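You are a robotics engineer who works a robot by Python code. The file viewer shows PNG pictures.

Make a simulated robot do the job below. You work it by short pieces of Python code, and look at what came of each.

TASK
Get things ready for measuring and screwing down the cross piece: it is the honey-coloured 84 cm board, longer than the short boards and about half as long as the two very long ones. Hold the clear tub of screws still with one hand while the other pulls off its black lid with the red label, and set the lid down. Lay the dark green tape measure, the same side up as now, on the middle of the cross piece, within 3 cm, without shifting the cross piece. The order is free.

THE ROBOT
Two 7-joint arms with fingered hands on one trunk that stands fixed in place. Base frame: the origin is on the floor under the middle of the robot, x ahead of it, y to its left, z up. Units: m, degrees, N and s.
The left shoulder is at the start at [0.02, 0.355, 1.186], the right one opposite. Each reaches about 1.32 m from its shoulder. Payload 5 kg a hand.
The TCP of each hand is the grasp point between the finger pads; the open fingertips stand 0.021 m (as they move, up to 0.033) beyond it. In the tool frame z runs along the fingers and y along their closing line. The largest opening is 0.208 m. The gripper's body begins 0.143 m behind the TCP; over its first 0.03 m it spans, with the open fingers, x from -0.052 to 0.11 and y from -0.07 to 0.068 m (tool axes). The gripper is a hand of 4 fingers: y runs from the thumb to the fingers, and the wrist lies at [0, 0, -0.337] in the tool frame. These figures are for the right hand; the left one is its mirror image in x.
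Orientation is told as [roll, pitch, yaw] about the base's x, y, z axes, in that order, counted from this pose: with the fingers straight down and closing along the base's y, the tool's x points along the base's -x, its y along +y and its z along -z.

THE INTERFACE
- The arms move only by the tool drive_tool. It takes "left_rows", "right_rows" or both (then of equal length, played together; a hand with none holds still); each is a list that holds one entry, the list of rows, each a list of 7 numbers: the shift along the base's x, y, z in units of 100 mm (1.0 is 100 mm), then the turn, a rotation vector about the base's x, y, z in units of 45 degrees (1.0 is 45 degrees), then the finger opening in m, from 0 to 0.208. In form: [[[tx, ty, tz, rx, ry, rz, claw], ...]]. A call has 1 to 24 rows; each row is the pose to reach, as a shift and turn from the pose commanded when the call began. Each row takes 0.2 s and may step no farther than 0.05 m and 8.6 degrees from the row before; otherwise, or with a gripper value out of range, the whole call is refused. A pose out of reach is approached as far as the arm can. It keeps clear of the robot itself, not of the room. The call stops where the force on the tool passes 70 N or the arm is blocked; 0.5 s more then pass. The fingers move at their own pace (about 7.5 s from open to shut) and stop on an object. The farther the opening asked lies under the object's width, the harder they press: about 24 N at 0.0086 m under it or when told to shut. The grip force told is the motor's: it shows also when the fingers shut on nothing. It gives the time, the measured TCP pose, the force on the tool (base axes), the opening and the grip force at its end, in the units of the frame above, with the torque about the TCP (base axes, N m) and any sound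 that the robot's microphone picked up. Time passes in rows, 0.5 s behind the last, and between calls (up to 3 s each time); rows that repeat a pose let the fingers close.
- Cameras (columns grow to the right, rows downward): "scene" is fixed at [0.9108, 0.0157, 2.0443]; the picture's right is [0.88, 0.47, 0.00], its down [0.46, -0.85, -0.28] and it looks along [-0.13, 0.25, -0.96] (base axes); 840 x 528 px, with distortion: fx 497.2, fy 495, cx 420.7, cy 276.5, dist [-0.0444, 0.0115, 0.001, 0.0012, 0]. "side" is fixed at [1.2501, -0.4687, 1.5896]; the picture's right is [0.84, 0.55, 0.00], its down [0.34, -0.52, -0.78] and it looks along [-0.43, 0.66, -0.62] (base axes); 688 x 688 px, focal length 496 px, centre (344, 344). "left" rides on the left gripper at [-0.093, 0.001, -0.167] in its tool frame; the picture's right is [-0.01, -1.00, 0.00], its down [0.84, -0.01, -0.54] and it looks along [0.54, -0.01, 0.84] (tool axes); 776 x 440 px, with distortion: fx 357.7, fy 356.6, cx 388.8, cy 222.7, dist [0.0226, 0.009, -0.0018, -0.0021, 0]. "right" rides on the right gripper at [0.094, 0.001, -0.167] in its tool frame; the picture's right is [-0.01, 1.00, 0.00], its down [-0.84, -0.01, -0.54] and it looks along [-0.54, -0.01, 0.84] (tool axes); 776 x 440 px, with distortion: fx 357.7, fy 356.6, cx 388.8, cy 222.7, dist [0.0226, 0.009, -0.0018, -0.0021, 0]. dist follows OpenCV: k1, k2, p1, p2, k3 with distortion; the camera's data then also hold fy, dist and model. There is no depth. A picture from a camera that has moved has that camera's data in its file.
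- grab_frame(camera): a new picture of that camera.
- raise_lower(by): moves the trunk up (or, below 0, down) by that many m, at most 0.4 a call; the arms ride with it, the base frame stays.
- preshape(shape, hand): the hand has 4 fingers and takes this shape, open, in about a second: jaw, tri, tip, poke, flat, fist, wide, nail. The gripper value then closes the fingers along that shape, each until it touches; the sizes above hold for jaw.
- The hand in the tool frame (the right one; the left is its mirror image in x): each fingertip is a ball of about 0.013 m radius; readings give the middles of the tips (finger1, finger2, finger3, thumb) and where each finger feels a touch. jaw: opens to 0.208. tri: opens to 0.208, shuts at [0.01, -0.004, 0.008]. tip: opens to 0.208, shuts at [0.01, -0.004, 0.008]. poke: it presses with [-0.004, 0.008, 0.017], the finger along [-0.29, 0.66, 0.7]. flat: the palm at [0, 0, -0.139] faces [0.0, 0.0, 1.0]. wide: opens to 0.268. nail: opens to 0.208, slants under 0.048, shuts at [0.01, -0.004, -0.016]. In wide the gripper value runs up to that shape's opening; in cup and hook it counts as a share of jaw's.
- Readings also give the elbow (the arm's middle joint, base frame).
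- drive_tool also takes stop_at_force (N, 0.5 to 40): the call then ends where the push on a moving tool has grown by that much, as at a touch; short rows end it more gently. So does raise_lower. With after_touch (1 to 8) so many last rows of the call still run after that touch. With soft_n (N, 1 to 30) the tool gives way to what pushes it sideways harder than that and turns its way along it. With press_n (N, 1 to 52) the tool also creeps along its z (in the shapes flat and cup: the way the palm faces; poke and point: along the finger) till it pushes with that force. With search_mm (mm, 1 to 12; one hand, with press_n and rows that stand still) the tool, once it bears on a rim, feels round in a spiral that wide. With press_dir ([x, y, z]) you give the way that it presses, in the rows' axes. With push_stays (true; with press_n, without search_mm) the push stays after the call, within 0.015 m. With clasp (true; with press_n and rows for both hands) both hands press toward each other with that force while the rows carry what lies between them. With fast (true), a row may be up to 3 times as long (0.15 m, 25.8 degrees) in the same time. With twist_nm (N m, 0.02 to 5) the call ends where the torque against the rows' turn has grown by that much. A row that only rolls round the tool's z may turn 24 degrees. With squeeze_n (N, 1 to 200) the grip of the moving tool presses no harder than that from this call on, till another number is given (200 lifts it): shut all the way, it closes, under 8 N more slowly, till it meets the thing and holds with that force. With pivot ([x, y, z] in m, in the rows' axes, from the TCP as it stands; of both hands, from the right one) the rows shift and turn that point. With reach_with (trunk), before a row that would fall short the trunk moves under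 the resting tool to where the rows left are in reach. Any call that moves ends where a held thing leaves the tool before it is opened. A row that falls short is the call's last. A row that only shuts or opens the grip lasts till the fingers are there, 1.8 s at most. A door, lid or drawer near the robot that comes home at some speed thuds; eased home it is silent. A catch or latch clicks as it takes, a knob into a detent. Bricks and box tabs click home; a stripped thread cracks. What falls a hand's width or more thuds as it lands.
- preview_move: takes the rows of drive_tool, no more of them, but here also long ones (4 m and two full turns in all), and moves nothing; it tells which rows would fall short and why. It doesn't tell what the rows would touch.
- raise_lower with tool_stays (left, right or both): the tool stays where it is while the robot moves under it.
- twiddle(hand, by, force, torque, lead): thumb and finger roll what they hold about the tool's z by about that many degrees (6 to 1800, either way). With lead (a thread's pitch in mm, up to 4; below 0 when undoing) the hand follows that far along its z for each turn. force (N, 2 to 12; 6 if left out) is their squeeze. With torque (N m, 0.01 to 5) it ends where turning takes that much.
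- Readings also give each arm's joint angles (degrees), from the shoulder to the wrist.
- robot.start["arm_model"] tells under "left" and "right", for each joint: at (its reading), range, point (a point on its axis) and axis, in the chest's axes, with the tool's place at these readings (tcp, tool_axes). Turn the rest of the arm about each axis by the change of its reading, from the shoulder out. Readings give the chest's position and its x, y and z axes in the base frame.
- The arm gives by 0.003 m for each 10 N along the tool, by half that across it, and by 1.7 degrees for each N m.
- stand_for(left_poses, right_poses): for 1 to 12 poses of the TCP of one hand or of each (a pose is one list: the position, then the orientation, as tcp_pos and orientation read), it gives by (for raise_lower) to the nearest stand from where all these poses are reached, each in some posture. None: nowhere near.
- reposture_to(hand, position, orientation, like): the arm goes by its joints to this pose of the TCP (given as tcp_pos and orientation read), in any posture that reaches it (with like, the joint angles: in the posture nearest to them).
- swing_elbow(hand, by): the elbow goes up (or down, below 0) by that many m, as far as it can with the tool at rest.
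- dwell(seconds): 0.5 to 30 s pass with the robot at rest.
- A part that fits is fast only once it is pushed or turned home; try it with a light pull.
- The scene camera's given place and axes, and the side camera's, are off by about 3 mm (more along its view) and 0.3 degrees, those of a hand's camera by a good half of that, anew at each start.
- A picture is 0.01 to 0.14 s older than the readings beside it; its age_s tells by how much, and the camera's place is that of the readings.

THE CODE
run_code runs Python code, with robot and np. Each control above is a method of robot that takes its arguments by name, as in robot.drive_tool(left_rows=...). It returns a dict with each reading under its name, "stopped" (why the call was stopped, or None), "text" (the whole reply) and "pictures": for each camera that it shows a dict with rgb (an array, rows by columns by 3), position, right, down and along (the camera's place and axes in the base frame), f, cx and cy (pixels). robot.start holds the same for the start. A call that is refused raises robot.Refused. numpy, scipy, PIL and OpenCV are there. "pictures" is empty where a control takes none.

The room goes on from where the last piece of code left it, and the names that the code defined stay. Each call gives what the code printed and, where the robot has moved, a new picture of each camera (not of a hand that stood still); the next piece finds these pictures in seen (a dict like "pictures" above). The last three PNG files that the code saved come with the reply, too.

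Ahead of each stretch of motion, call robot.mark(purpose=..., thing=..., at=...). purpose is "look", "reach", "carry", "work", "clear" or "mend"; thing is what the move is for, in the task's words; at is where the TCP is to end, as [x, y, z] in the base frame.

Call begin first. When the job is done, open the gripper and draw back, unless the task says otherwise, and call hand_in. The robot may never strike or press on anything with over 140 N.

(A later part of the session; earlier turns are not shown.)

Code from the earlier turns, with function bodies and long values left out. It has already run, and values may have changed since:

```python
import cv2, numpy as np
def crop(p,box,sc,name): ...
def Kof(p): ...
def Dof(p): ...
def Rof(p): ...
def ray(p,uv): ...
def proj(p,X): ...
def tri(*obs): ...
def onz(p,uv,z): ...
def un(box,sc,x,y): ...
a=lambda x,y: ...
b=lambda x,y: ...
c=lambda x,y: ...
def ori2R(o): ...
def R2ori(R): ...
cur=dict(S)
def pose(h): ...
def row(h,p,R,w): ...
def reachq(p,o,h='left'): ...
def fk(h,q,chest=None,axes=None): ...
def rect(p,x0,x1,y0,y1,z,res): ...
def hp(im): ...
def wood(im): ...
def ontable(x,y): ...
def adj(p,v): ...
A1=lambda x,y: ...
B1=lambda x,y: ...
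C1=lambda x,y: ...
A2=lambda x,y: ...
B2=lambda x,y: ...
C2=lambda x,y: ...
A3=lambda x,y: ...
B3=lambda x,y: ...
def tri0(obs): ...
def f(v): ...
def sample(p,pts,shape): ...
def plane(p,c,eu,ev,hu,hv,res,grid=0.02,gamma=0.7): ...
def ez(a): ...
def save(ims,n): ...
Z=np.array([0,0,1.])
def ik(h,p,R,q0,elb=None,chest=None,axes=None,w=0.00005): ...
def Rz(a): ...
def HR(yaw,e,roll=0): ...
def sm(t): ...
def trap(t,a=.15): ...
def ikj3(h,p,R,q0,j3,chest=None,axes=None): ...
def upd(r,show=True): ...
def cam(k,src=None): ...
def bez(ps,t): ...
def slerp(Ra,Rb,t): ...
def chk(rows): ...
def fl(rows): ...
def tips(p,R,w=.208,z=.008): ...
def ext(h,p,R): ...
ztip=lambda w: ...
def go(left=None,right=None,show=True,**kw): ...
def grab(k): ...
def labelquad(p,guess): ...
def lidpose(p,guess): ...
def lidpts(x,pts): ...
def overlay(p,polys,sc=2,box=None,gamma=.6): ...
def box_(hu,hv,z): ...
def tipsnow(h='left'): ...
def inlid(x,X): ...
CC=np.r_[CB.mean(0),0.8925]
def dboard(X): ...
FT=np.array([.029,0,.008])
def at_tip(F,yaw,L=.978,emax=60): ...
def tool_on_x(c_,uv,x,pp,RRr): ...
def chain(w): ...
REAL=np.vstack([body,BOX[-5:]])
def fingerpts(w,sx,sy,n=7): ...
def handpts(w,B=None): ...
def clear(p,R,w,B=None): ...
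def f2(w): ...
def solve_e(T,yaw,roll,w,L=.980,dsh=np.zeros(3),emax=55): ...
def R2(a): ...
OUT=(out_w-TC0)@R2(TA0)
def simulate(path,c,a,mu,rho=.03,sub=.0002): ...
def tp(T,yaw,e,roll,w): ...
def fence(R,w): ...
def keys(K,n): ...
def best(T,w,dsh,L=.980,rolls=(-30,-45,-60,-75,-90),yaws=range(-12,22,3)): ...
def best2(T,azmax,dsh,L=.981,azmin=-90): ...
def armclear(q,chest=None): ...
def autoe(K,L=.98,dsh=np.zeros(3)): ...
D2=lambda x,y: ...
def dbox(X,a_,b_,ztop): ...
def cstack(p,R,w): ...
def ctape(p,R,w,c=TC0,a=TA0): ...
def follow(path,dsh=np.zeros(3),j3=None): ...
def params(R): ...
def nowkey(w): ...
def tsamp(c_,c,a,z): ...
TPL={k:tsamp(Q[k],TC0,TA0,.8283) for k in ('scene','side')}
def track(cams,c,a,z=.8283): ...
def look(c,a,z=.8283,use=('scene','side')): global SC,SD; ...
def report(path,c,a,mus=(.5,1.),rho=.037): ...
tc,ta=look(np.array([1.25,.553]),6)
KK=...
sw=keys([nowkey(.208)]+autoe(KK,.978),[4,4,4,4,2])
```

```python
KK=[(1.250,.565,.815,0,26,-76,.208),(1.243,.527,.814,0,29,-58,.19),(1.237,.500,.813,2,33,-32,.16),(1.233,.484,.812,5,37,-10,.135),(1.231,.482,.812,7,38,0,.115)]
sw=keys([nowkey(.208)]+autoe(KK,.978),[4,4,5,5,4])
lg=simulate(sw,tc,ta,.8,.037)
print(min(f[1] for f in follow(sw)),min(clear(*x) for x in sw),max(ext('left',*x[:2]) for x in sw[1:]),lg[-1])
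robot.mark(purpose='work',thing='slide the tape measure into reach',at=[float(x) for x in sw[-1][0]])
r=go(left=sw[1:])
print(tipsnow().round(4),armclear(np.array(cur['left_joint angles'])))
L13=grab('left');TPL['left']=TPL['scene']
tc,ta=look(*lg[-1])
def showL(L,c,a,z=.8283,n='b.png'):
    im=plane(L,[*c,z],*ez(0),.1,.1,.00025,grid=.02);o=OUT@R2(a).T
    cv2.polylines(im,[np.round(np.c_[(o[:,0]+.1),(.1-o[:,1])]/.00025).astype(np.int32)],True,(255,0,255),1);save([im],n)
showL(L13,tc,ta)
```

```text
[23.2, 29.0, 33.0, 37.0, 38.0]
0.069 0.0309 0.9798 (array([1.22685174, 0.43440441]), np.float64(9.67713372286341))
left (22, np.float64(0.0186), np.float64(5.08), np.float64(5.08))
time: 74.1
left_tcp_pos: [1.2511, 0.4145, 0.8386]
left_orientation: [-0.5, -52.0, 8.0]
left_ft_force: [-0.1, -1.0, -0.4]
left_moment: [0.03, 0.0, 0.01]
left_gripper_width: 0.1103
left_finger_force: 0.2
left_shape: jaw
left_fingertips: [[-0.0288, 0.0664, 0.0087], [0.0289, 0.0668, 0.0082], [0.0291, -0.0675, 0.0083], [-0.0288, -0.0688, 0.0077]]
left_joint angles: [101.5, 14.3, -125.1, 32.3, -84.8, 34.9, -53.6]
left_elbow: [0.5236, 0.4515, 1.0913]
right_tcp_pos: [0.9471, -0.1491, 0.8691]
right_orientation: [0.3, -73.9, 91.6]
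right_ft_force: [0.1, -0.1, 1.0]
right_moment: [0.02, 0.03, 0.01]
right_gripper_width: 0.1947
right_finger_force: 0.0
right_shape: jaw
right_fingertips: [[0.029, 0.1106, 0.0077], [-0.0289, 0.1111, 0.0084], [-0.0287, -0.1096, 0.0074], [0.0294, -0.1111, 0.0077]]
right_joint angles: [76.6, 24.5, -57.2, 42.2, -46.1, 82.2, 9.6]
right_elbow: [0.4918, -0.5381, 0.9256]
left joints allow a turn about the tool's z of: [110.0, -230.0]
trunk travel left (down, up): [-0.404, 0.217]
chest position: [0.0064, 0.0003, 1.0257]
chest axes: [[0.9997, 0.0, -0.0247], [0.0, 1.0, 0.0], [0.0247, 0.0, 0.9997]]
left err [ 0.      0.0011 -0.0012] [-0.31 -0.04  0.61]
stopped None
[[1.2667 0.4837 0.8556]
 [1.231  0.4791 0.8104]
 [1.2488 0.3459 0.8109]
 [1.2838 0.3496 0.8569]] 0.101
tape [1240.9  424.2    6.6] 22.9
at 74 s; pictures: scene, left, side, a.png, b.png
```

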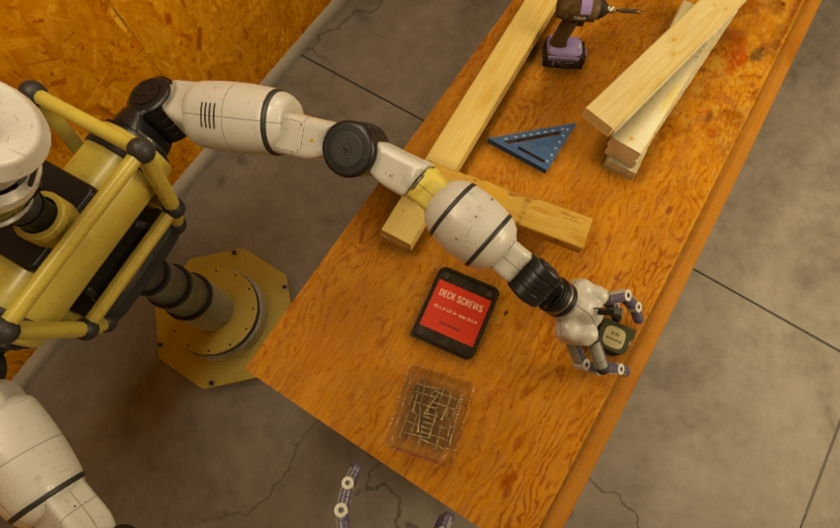

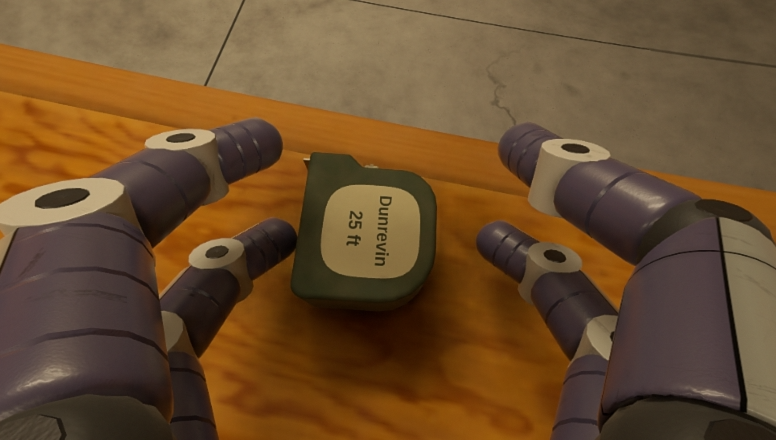

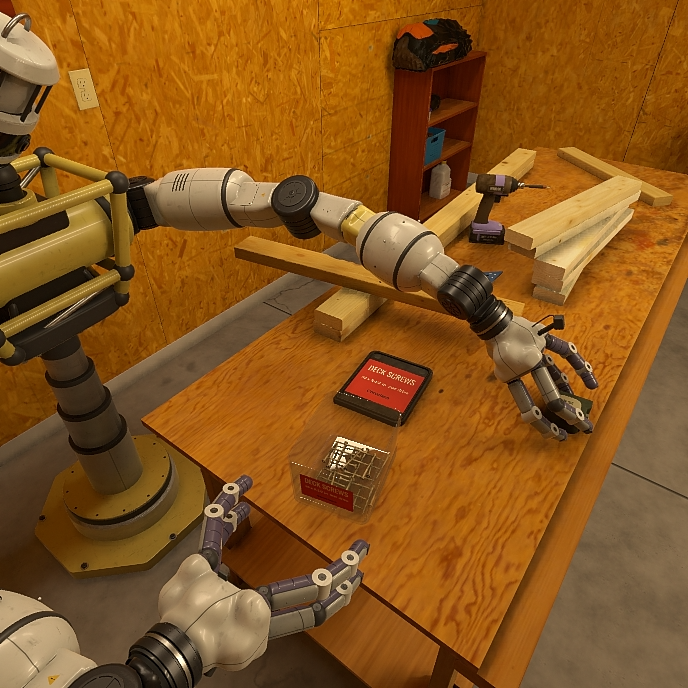

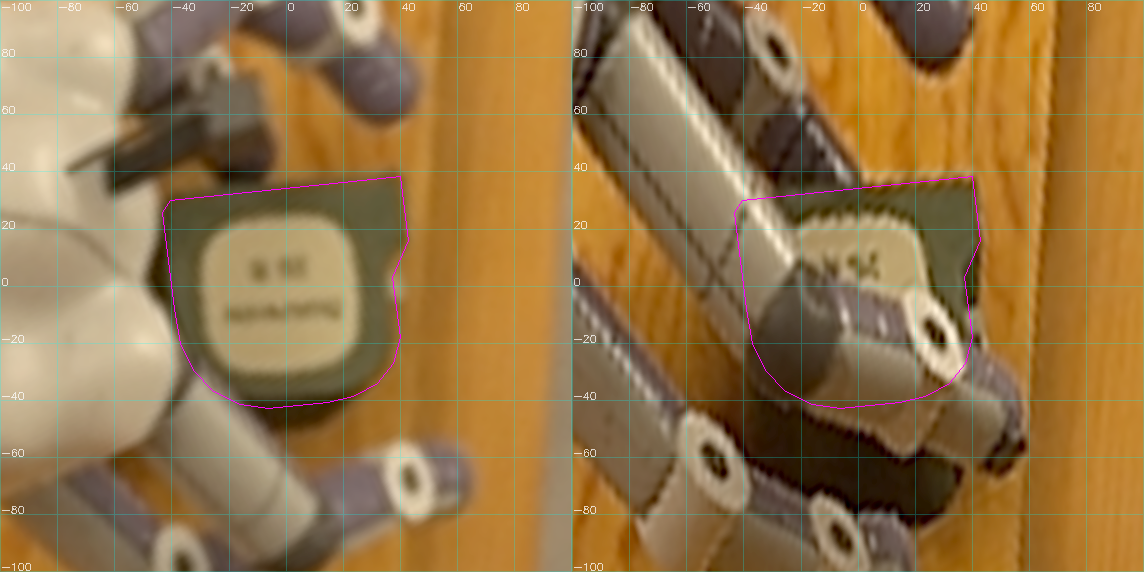

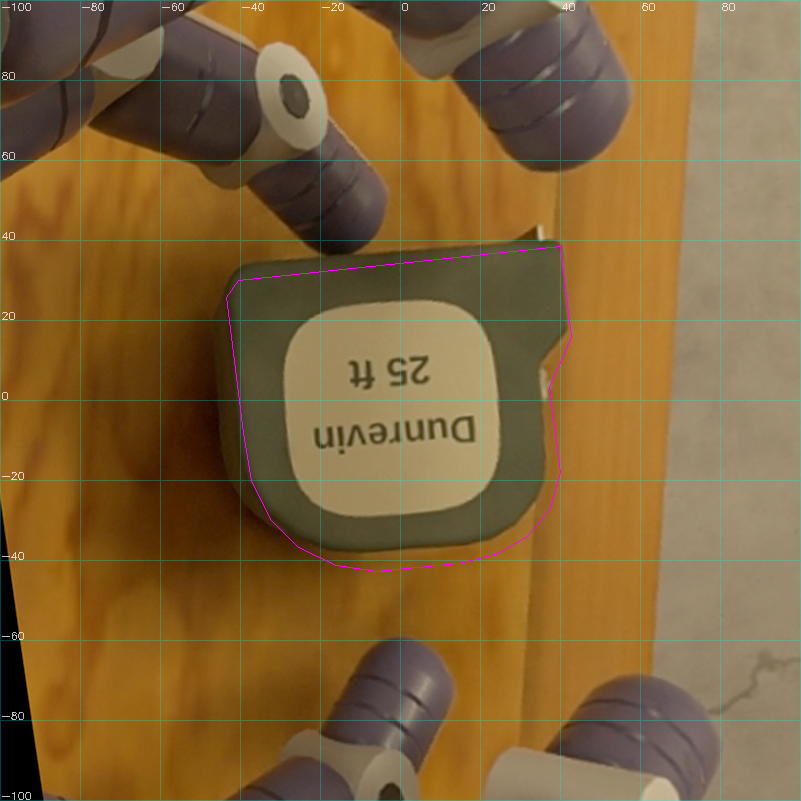

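```python
R_g=HR(4.7,38);Fg=np.array([1.239,.4242,.8115]);p_g=Fg-R_g@np.array([.029,0,.0085]);print(ext('left',p_g,R_g))
pl,Rl=pose('left')
path=[(pl+(p_g-pl)*t,slerp(Rl,R_g,t),w) for t,w in ((.25,.106),(.65,.10),(1,.094),(1,.088))]+[(p_g,R_g,.062)]*2
robot.mark(purpose='reach',thing='dark green tape measure',at=[float(x) for x in p_g])
r=go(left=path)
print(tipsnow().round(4));L14=grab('left');showL(L14,tc,ta)
```

```text
0.9605
left (6, np.float64(0.0043), np.float64(1.17), np.float64(1.17))
time: 76.8
left_tcp_pos: [1.2493, 0.4228, 0.8413]
left_orientation: [-0.1, -51.9, 4.8]
left_ft_force: [-2.9, 0.0, 1.4]
left_mean force: [-0.33, 0.11, 0.52]
left_moment: [0.03, 0.08, 0.01]
left_gripper_width: 0.0628
left_finger_force: 0.0
left_shape: jaw
left_fingertips: [[-0.0298, 0.0433, 0.0089], [0.0286, 0.0494, 0.0094], [0.0284, -0.0488, 0.0103], [-0.0288, -0.0436, 0.0096]]
left_touch: [-, [0.0295, 0.0378, 0.0107], [0.0292, -0.0385, 0.0101], -]
left_joint angles: [101.4, 16.3, -123.0, 33.3, -83.0, 34.0, -59.5]
left_elbow: [0.5204, 0.4688, 1.0956]
right_tcp_pos: [0.9469, -0.1492, 0.8695]
right_orientation: [0.1, -73.9, 91.7]
right_ft_force: [-0.7, 0.1, -0.1]
right_mean force: [0.26, -0.19, -0.09]
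right_moment: [-0.04, 0.0, -0.03]
right_gripper_width: 0.1947
right_finger_force: 0.1
right_shape: jaw
right_fingertips: [[0.029, 0.1106, 0.0077], [-0.0289, 0.1111, 0.0084], [-0.0287, -0.1096, 0.0074], [0.0294, -0.1111, 0.0077]]
right_joint angles: [76.6, 24.5, -57.2, 42.2, -46.1, 82.2, 9.6]
right_elbow: [0.4918, -0.5381, 0.9256]
left joints allow a turn about the tool's z of: [110.0, -230.0]
trunk travel left (down, up): [-0.404, 0.217]
chest position: [0.0061, 0.0003, 1.0257]
chest axes: [[0.9997, 0.0001, -0.0244], [-0.0001, 1.0, 0.0], [0.0244, 0.0, 0.9997]]
left err [-0.0008 -0.0023  0.0017] [-0.07  0.09  0.02]
stopped None
[[1.271  0.4681 0.8592]
 [1.235  0.4712 0.8129]
 [1.2439 0.3734 0.8126]
 [1.2781 0.3815 0.8581]]
at 77 s; pictures: scene, left, side, b.png
```

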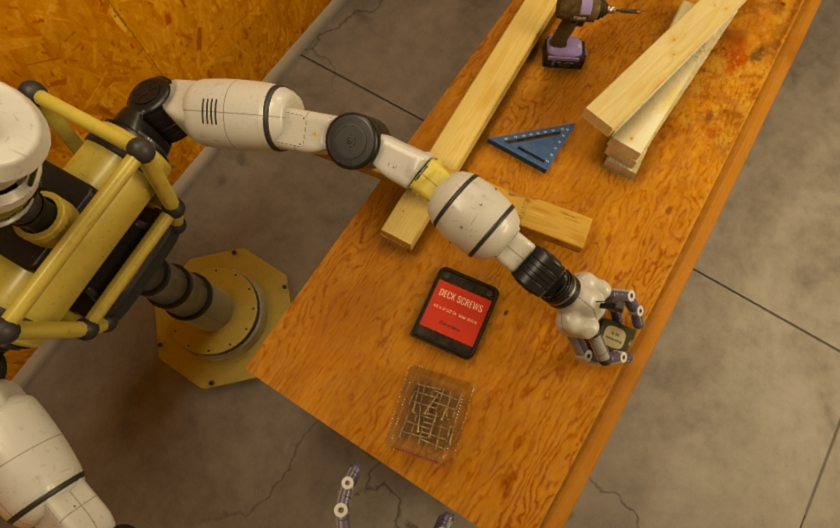

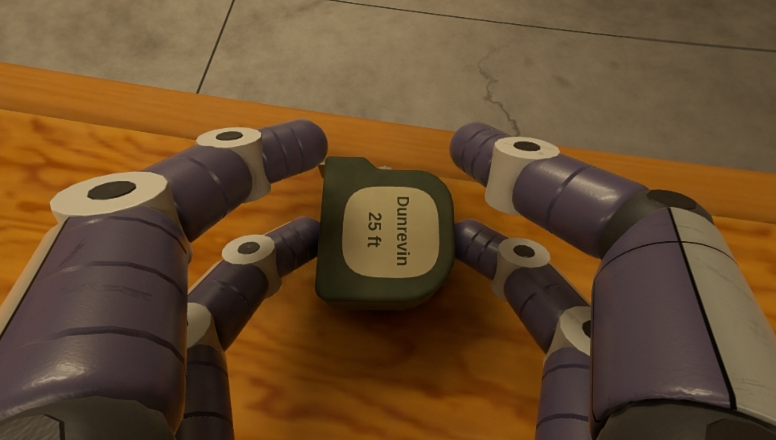

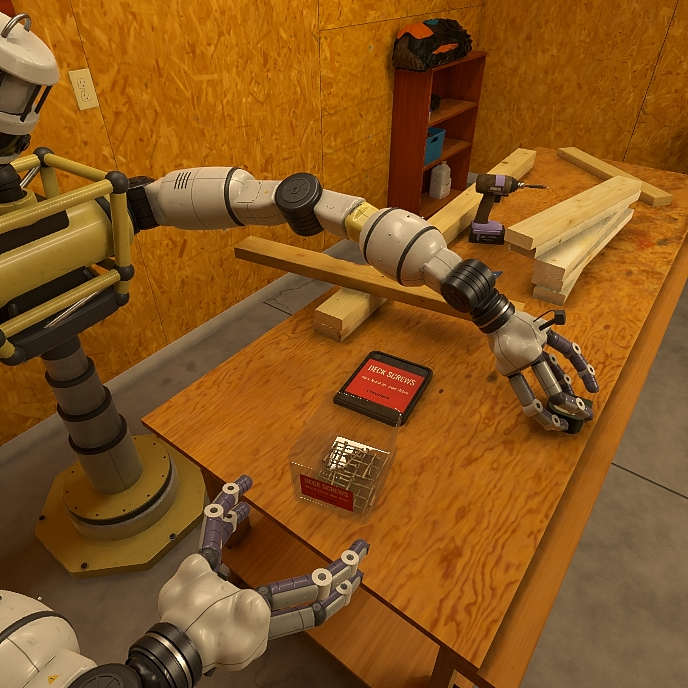

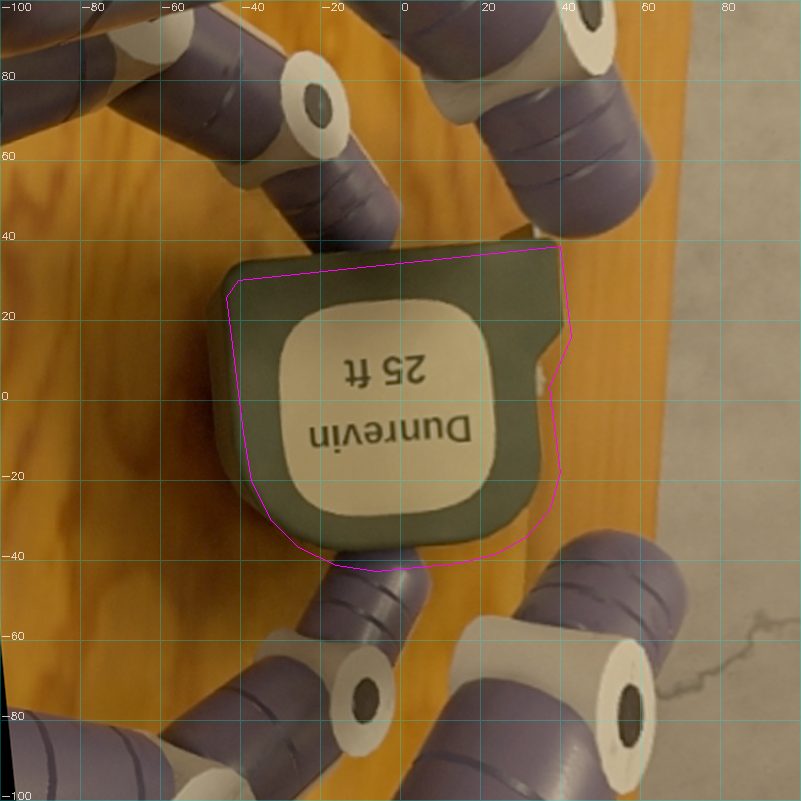

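```python
r=upd(robot.drive_tool(left_rows=[[[0,0,0,0,0,0,0.0]]*3]))
print(tipsnow().round(4))
```

```text
time: 82.7
left_tcp_pos: [1.2505, 0.4234, 0.8399]
left_orientation: [0.0, -51.9, 4.6]
left_ft_force: [-0.6, 0.0, -0.5]
left_mean force: [-0.05, 0.2, 0.16]
left_moment: [0.01, 0.02, 0.0]
left_gripper_width: 0.0306
left_finger_force: 10.6
left_shape: jaw
left_fingertips: [[-0.0285, 0.0168, 0.007], [0.0291, 0.0488, 0.0089], [0.0295, -0.0494, 0.008], [-0.0291, -0.0118, 0.0057]]
left_touch: [-, [0.0305, 0.0375, 0.008], [0.0293, -0.0385, 0.0084], -]
left_joint angles: [101.3, 16.3, -123.0, 33.2, -83.1, 33.9, -59.5]
left_elbow: [0.5204, 0.4703, 1.0901]
right_tcp_pos: [0.9469, -0.1491, 0.8695]
right_orientation: [0.1, -73.9, 91.7]
right_ft_force: [-1.0, -0.2, 0.7]
right_mean force: [0.03, 0.03, 0.0]
right_moment: [0.01, 0.0, -0.01]
right_gripper_width: 0.1947
right_finger_force: 0.1
right_shape: jaw
right_fingertips: [[0.029, 0.1106, 0.0077], [-0.0289, 0.1111, 0.0084], [-0.0287, -0.1096, 0.0074], [0.0294, -0.1111, 0.0077]]
right_joint angles: [76.6, 24.5, -57.2, 42.2, -46.1, 82.2, 9.6]
right_elbow: [0.4918, -0.5381, 0.9256]
left joints allow a turn about the tool's z of: [110.0, -230.0]
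trunk travel left (down, up): [-0.404, 0.217]
chest position: [0.0061, 0.0003, 1.0257]
chest axes: [[0.9997, 0.0001, -0.0245], [-0.0001, 1.0, 0.0], [0.0245, 0.0, 0.9997]]
[[1.2722 0.442  0.858 ]
 [1.2357 0.4712 0.8115]
 [1.2426 0.3732 0.8117]
 [1.2738 0.4134 0.8593]]
at 83 s; pictures: scene, left, side
```

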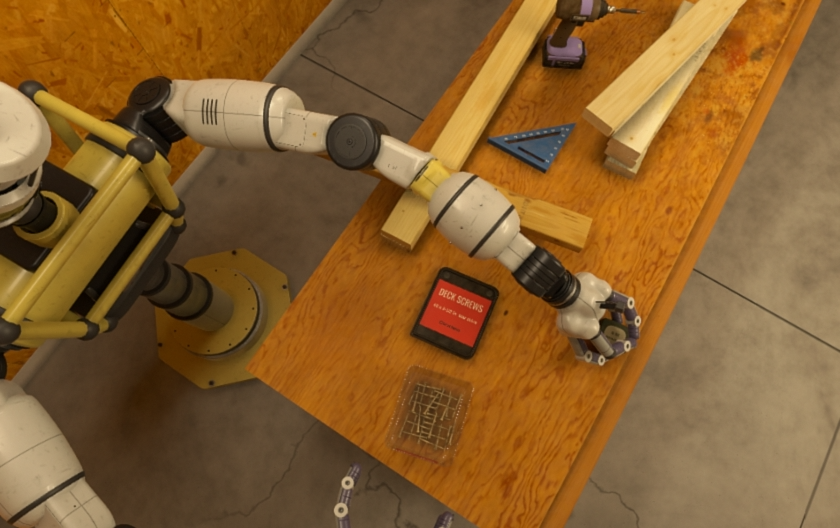

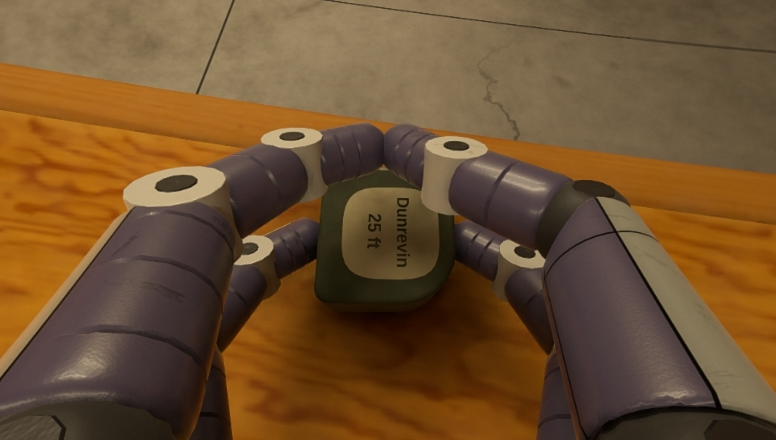

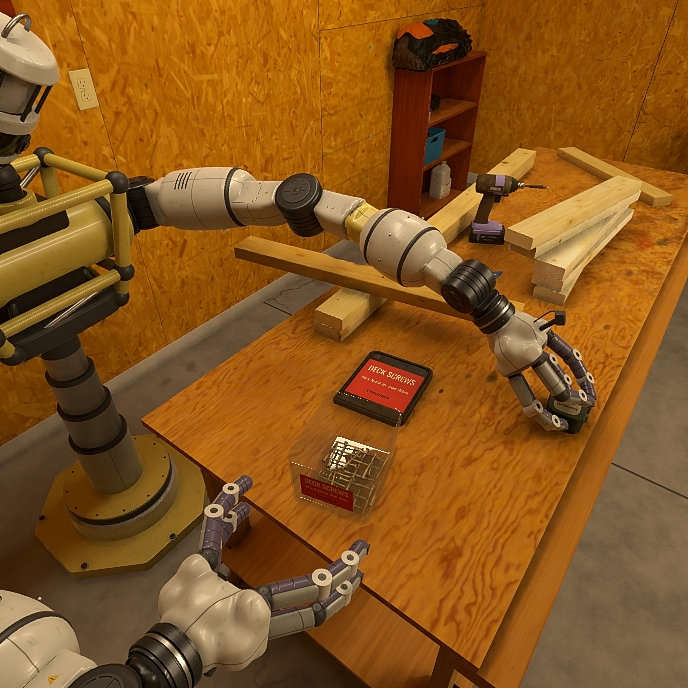

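```python
pg,Rg=pose('left');L15=cam('left')
path=[(pg+np.array([-.06*t*t,0,.022*np.sin(t*np.pi/2)]),Rg,0.) for t in [sm(x) for x in np.linspace(0,1,9)[1:]]]
robot.mark(purpose='carry',thing='dark green tape measure',at=[float(x) for x in CC+[.011,0,.062]])
r=go(left=path)
print(tipsnow().round(4),armclear(np.array(cur['left_joint angles'])))
L16=grab('left');R16=grab('right')
save([cv2.resize(np.asarray(x['rgb'])[110:330,270:500].astype(np.uint8),None,fx=3,fy=3,interpolation=cv2.INTER_CUBIC) for x in (L15,L16)],'a.png')
save([plane(R16,[1.18,0.42,0.84],ez(0)[0],Z,.14,.08,.0003,grid=.02)],'b.png')
```

```text
left (8, np.float64(0.0148), np.float64(0.0), np.float64(0.0))
time: 86.1
left_tcp_pos: [1.1904, 0.4224, 0.8602]
left_orientation: [0.0, -51.9, 4.6]
left_ft_force: [0.5, -0.5, -3.9]
left_moment: [0.03, 0.03, 0.04]
left_gripper_width: 0.0288
left_finger_force: 2.7
left_shape: jaw
left_fingertips: [[-0.0281, 0.0138, 0.0061], [0.0297, 0.0474, 0.0081], [0.0287, -0.0482, 0.0078], [-0.0296, -0.0082, 0.0055]]
left_touch: [-, [0.0282, 0.0383, 0.0075], [0.0304, -0.0382, 0.0082], -]
left_joint angles: [107.9, 26.0, -122.1, 55.5, -100.9, 36.5, -40.6]
left_elbow: [0.484, 0.5492, 1.1405]
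right_tcp_pos: [0.9473, -0.1494, 0.869]
right_orientation: [0.3, -73.9, 91.5]
right_ft_force: [0.0, -0.6, 0.0]
right_moment: [0.04, -0.02, -0.03]
right_gripper_width: 0.1947
right_finger_force: 0.1
right_shape: jaw
right_fingertips: [[0.029, 0.1106, 0.0077], [-0.0289, 0.1111, 0.0084], [-0.0287, -0.1096, 0.0074], [0.0294, -0.1111, 0.0077]]
right_joint angles: [76.7, 24.6, -57.2, 42.2, -46.1, 82.2, 9.7]
right_elbow: [0.4921, -0.5371, 0.9253]
left joints allow a turn about the tool's z of: [130.0, -220.0]
trunk travel left (down, up): [-0.404, 0.217]
chest position: [0.0065, 0.0006, 1.0261]
chest axes: [[0.9997, -0.0001, -0.0252], [0.0001, 1.0, 0.0001], [0.0252, -0.0001, 0.9997]]
left err [-0.0001 -0.001  -0.0017] [0. 0. 0.]
stopped None
[[1.2114 0.4379 0.8785]
 [1.1747 0.4687 0.8318]
 [1.1827 0.3734 0.8328]
 [1.2136 0.416  0.8801]] 0.109
at 87 s; pictures: scene, left, side, a.png, b.png
```

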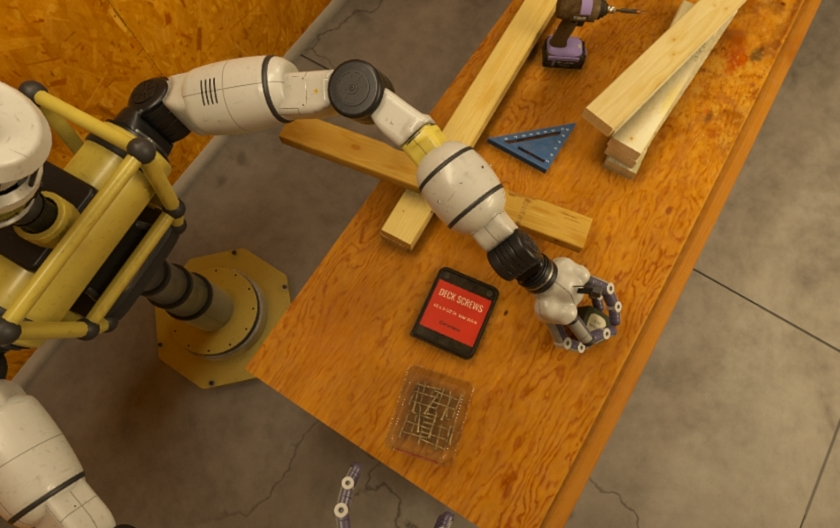

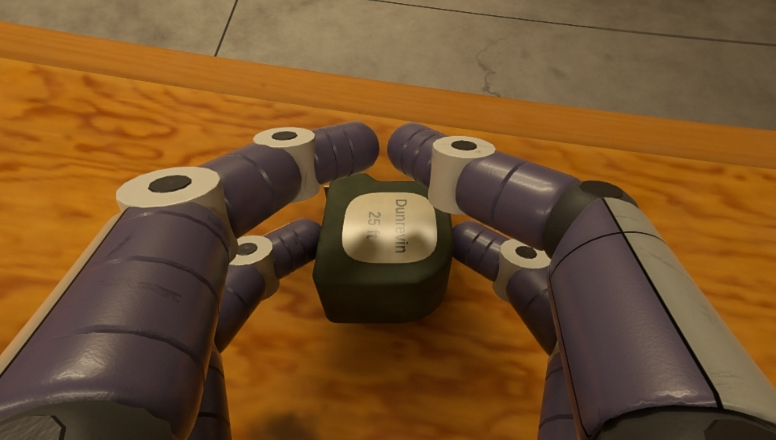

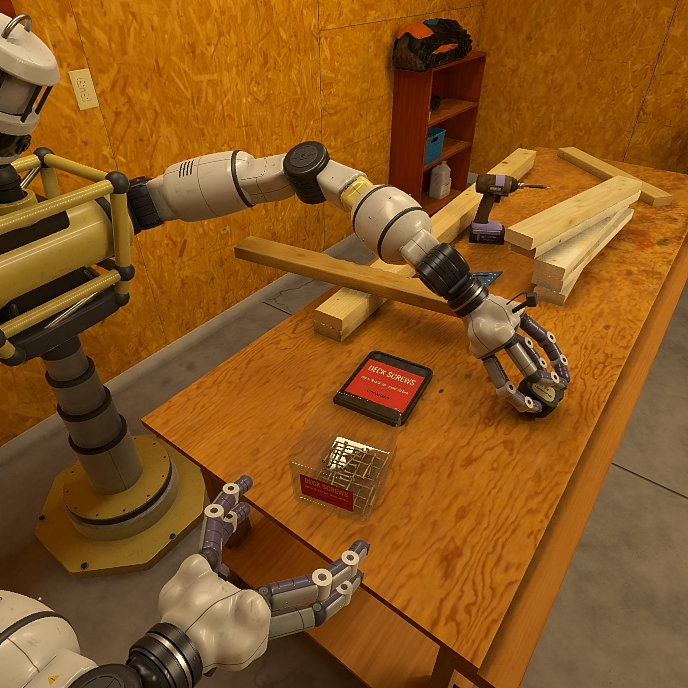

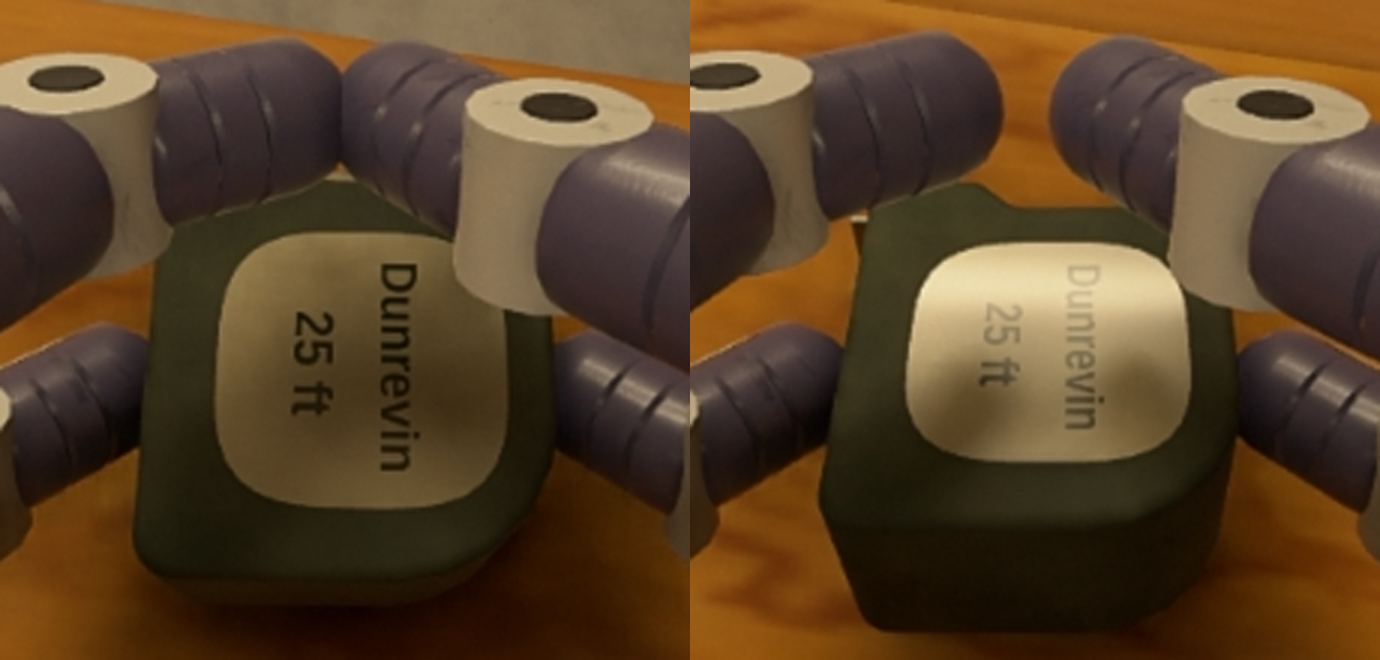

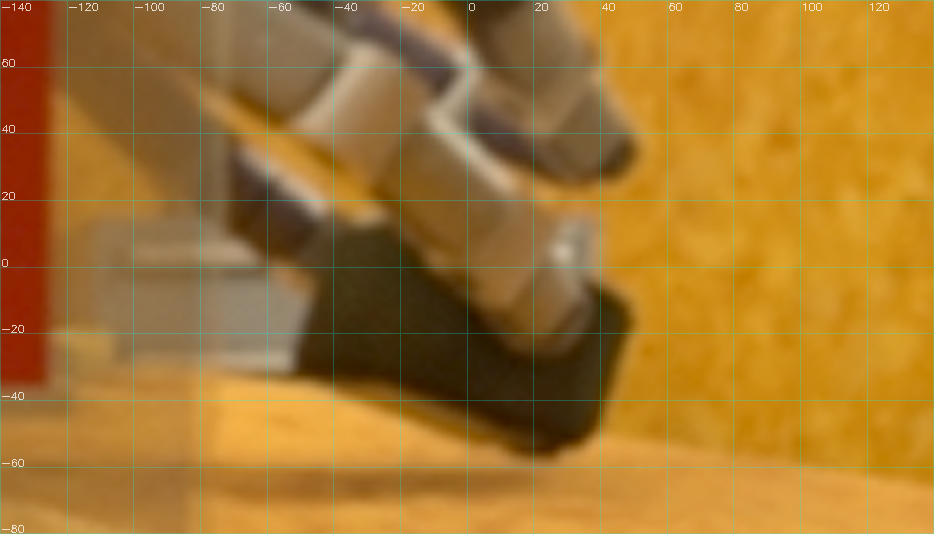

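```python
pl,Rl=pose('left')
pe=np.array([1.058,0.412,pg[2]+0.0015])
path=[(bez([pl,[1.12,.417,pl[2]+.002],[1.066,.413,pl[2]+.002],pe],trap(t,.3)),Rl,0.) for t in np.linspace(0,1,15)[1:]]
print(min(f[1] for f in follow(path)),min(clear(p,R,.075) for p,R,w in path));go(left=path,preview=True)
robot.mark(purpose='carry',thing='dark green tape measure, into reach for a firm grip',at=[float(x) for x in pe])
r=go(left=path)
print(tipsnow().round(4),armclear(np.array(cur['left_joint angles'])))
L17=grab('left');showL(L17,tipsnow()[1:3,:2].mean(0),4.6)
save([cv2.resize(np.asarray(x['rgb'])[110:330,270:500].astype(np.uint8),None,fx=3,fy=3,interpolation=cv2.INTER_CUBIC) for x in (L15,L17)],'a.png')
```

```text
0.11 0.0532
left (14, np.float64(0.0185), np.float64(0.0), np.float64(0.0))
every row is in reach
left fingertips at the last pose, as now bent (base frame): [[1.078, 0.427, 0.863], [1.042, 0.459, 0.815], [1.05, 0.365, 0.816], [1.08, 0.407, 0.863]]
left (14, np.float64(0.0185), np.float64(0.0), np.float64(0.0))
time: 93.0
left_tcp_pos: [1.0559, 0.4118, 0.8459]
left_orientation: [0.0, -52.1, 4.6]
left_ft_force: [2.2, -1.0, 2.6]
left_moment: [0.09, -0.08, -0.01]
left_gripper_width: 0.0285
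left_finger_force: 11.9
left_shape: jaw
left_fingertips: [[-0.03, 0.0131, 0.0041], [0.029, 0.0466, 0.0076], [0.0287, -0.0482, 0.0078], [-0.0295, -0.0071, 0.0047]]
left_touch: [-, [0.0303, 0.0367, 0.0075], [0.0286, -0.0385, 0.0078], -]
left_joint angles: [113.6, 39.3, -121.7, 86.0, -122.2, 44.8, -18.2]
left_elbow: [0.4163, 0.6522, 1.1659]
right_tcp_pos: [0.947, -0.1496, 0.8692]
right_orientation: [0.2, -73.9, 91.6]
right_ft_force: [-0.4, -0.1, -0.7]
right_moment: [0.0, 0.01, -0.01]
right_gripper_width: 0.1947
right_finger_force: 0.0
right_shape: jaw
right_fingertips: [[0.029, 0.1106, 0.0077], [-0.0289, 0.1111, 0.0084], [-0.0287, -0.1096, 0.0074], [0.0294, -0.1111, 0.0077]]
right_joint angles: [76.7, 24.6, -57.2, 42.2, -46.2, 82.2, 9.6]
right_elbow: [0.4921, -0.5371, 0.9253]
left joints allow a turn about the tool's z of: [160.0, -240.0]
trunk travel left (down, up): [-0.404, 0.217]
chest position: [0.0061, 0.0005, 1.0262]
chest axes: [[0.9997, -0.0001, -0.0248], [0.0001, 1.0, 0.0001], [0.0248, -0.0001, 0.9997]]
left err [-0.0021 -0.0002  0.0045] [ 0.02 -0.2  -0.  ]
stopped None
[[1.0764 0.4266 0.8671]
 [1.0404 0.4573 0.8183]
 [1.0483 0.3628 0.8185]
 [1.0782 0.4065 0.8663]] 0.12
at 94 s; pictures: scene, left, side, b.png, a.png
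```

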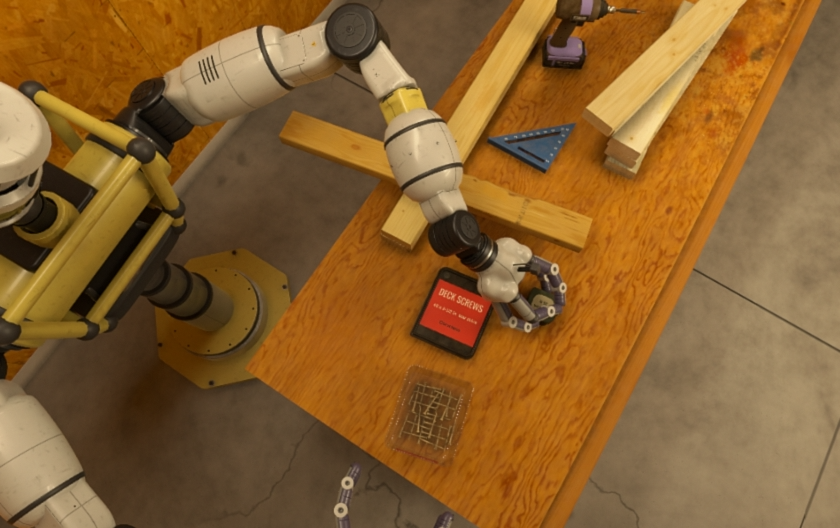

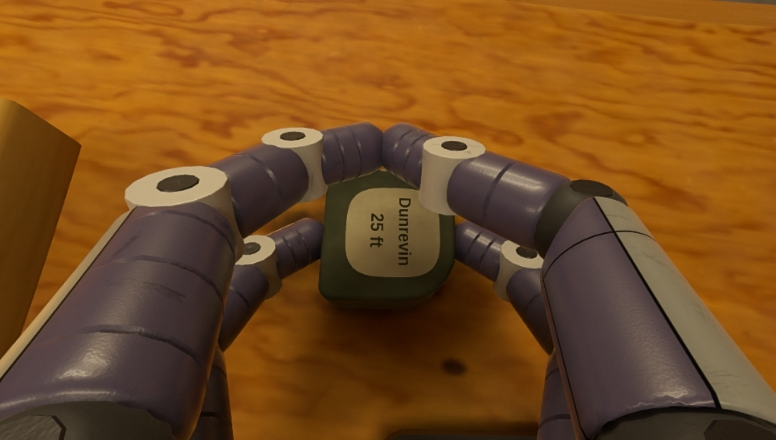

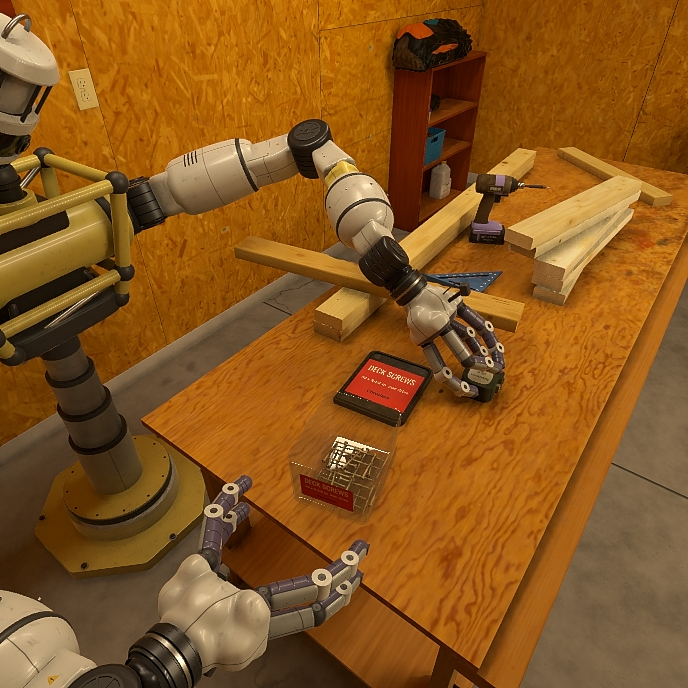

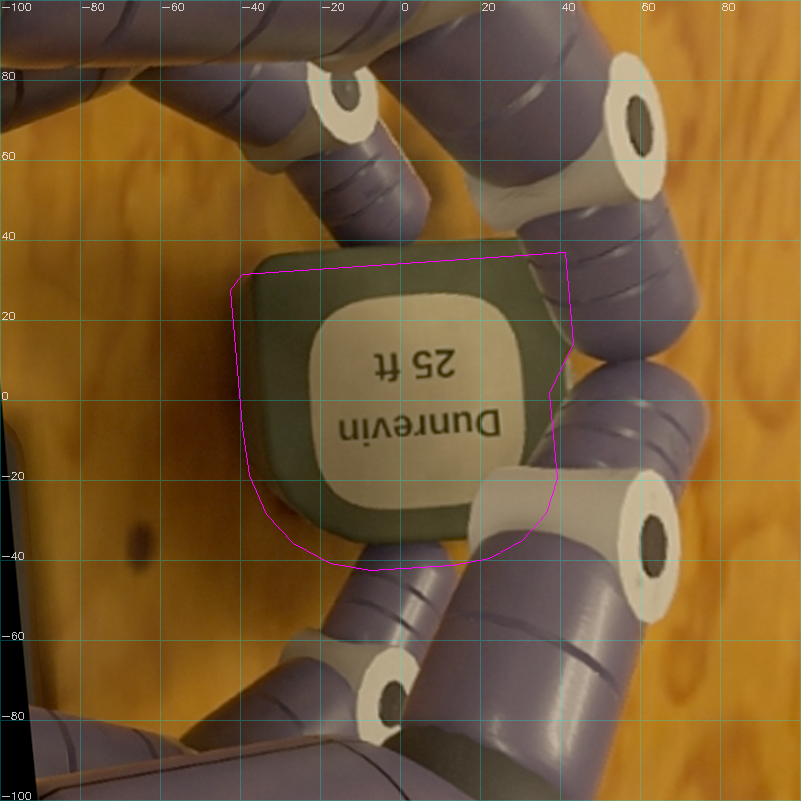

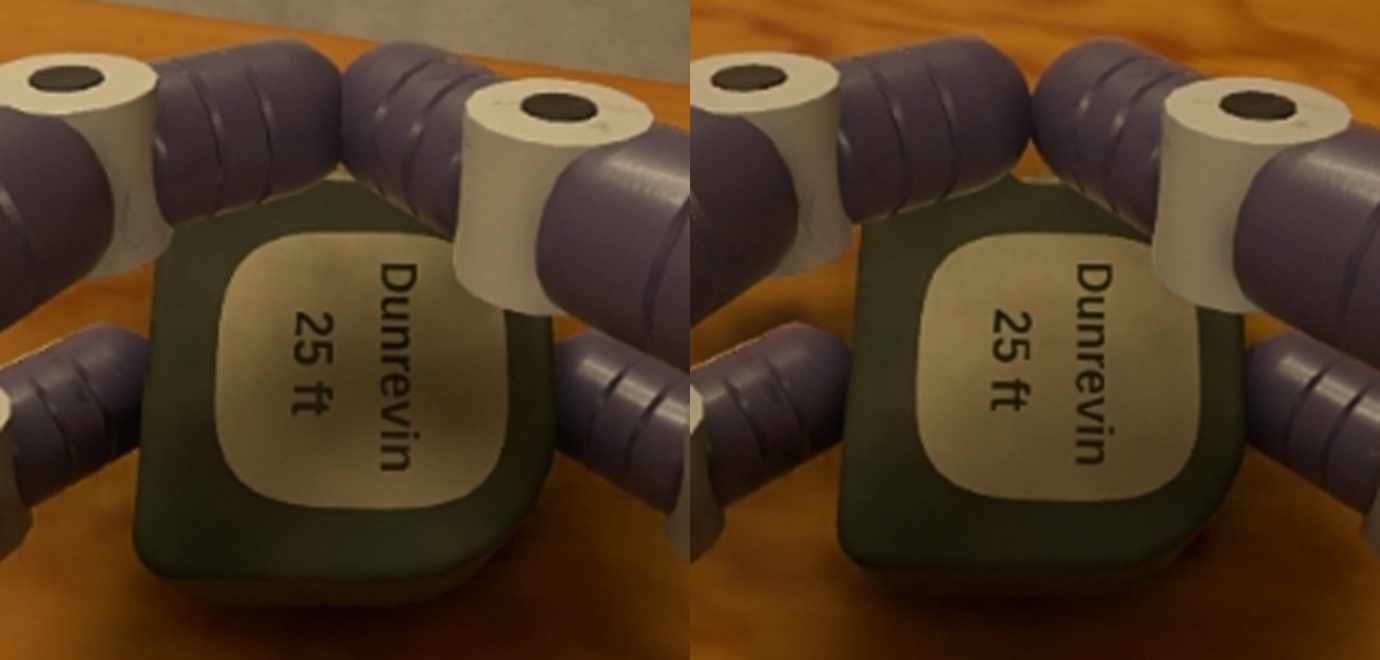

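```python
pl,Rl=pose('left');F1=pl+Rl@FT
R_g=HR(3.7,77);p_g=np.array([1.0525,.4123,.808])-.0085*R_g[:,2];print(ext('left',p_g,R_g),clear(p_g,R_g,.11))
path=[]
for i in range(1,16):
    t=(i/15)**2;R=HR(4.6,38+15*t);path.append((F1+Z*.003*min(1,i/3)-R@FT,R,.105))
robot.mark(purpose='reach',thing='dark green tape measure',at=[float(x) for x in p_g])
r=go(left=path,show=False);print(cur['left_fingertips'],cur['left_gripper_width'],r.get('left_touch'))
if np.abs(np.array(cur['left_fingertips'])[:,1]).min()>.06 and not r['stopped']:
    pl,Rl=pose('left')
    path=[(pl+(p_g-pl)*t,slerp(Rl,R_g,t),.105 if t<.8 else .098) for t in [trap(x,.3) for x in np.linspace(0,1,9)[1:]]]
    print(max(ext('left',*x[:2]) for x in path),min(f[1] for f in follow(path)))
    r=go(left=path)
print(tipsnow().round(4));L18=grab('left');showL(L18,[1.05,.41],3.7)
```

```text
0.9576 0.045
left (15, np.float64(0.001), np.float64(1.93), np.float64(1.93))
left err [ 0.0013  0.0008 -0.004 ] [-0.36  0.47 -0.34]
stopped None
[[-0.0294, 0.0659, 0.0092], [0.0289, 0.0647, 0.0079], [0.0284, -0.0646, 0.0093], [-0.0293, -0.0652, 0.0095]] 0.1054 None
0.9575 0.099
left (8, np.float64(0.005), np.float64(4.2), np.float64(4.2))
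time: 100.5
left_tcp_pos: [1.0499, 0.4132, 0.8168]
left_orientation: [0.1, -13.0, 4.2]
left_ft_force: [-0.3, 0.2, 0.3]
left_moment: [0.01, 0.01, 0.0]
left_gripper_width: 0.0974
left_finger_force: 0.0
left_shape: jaw
left_fingertips: [[-0.0288, 0.0621, 0.0074], [0.0292, 0.0622, 0.0086], [0.0287, -0.0611, 0.0079], [-0.0291, -0.0616, 0.008]]
left_joint angles: [104.8, 18.8, -111.5, 35.0, -73.1, 78.4, -71.4]
left_elbow: [0.5131, 0.487, 1.1247]
right_tcp_pos: [0.9471, -0.1498, 0.8689]
right_orientation: [0.2, -73.7, 91.6]
right_ft_force: [0.1, -0.5, -0.6]
right_moment: [0.07, 0.0, 0.01]
right_gripper_width: 0.1947
right_finger_force: 0.0
right_shape: jaw
right_fingertips: [[0.029, 0.1106, 0.0077], [-0.0289, 0.1111, 0.0084], [-0.0287, -0.1096, 0.0074], [0.0294, -0.1111, 0.0077]]
right_joint angles: [76.7, 24.6, -57.2, 42.2, -46.2, 82.3, 9.7]
right_elbow: [0.4917, -0.5388, 0.9226]
left joints allow a turn about the tool's z of: [100.0, -250.0]
trunk travel left (down, up): [-0.404, 0.217]
chest position: [0.0064, 0.0004, 1.0258]
chest axes: [[0.9997, -0.0001, -0.0252], [0.0001, 1.0, 0.0003], [0.0252, -0.0003, 0.9997]]
left err [-0.0007  0.001   0.0005] [0.1  0.01 0.52]
stopped None
[[1.075  0.4773 0.8162]
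 [1.0189 0.4733 0.802 ]
 [1.0283 0.3504 0.8025]
 [1.0845 0.354  0.8154]]
at 100 s; pictures: scene, left, side, b.png
```

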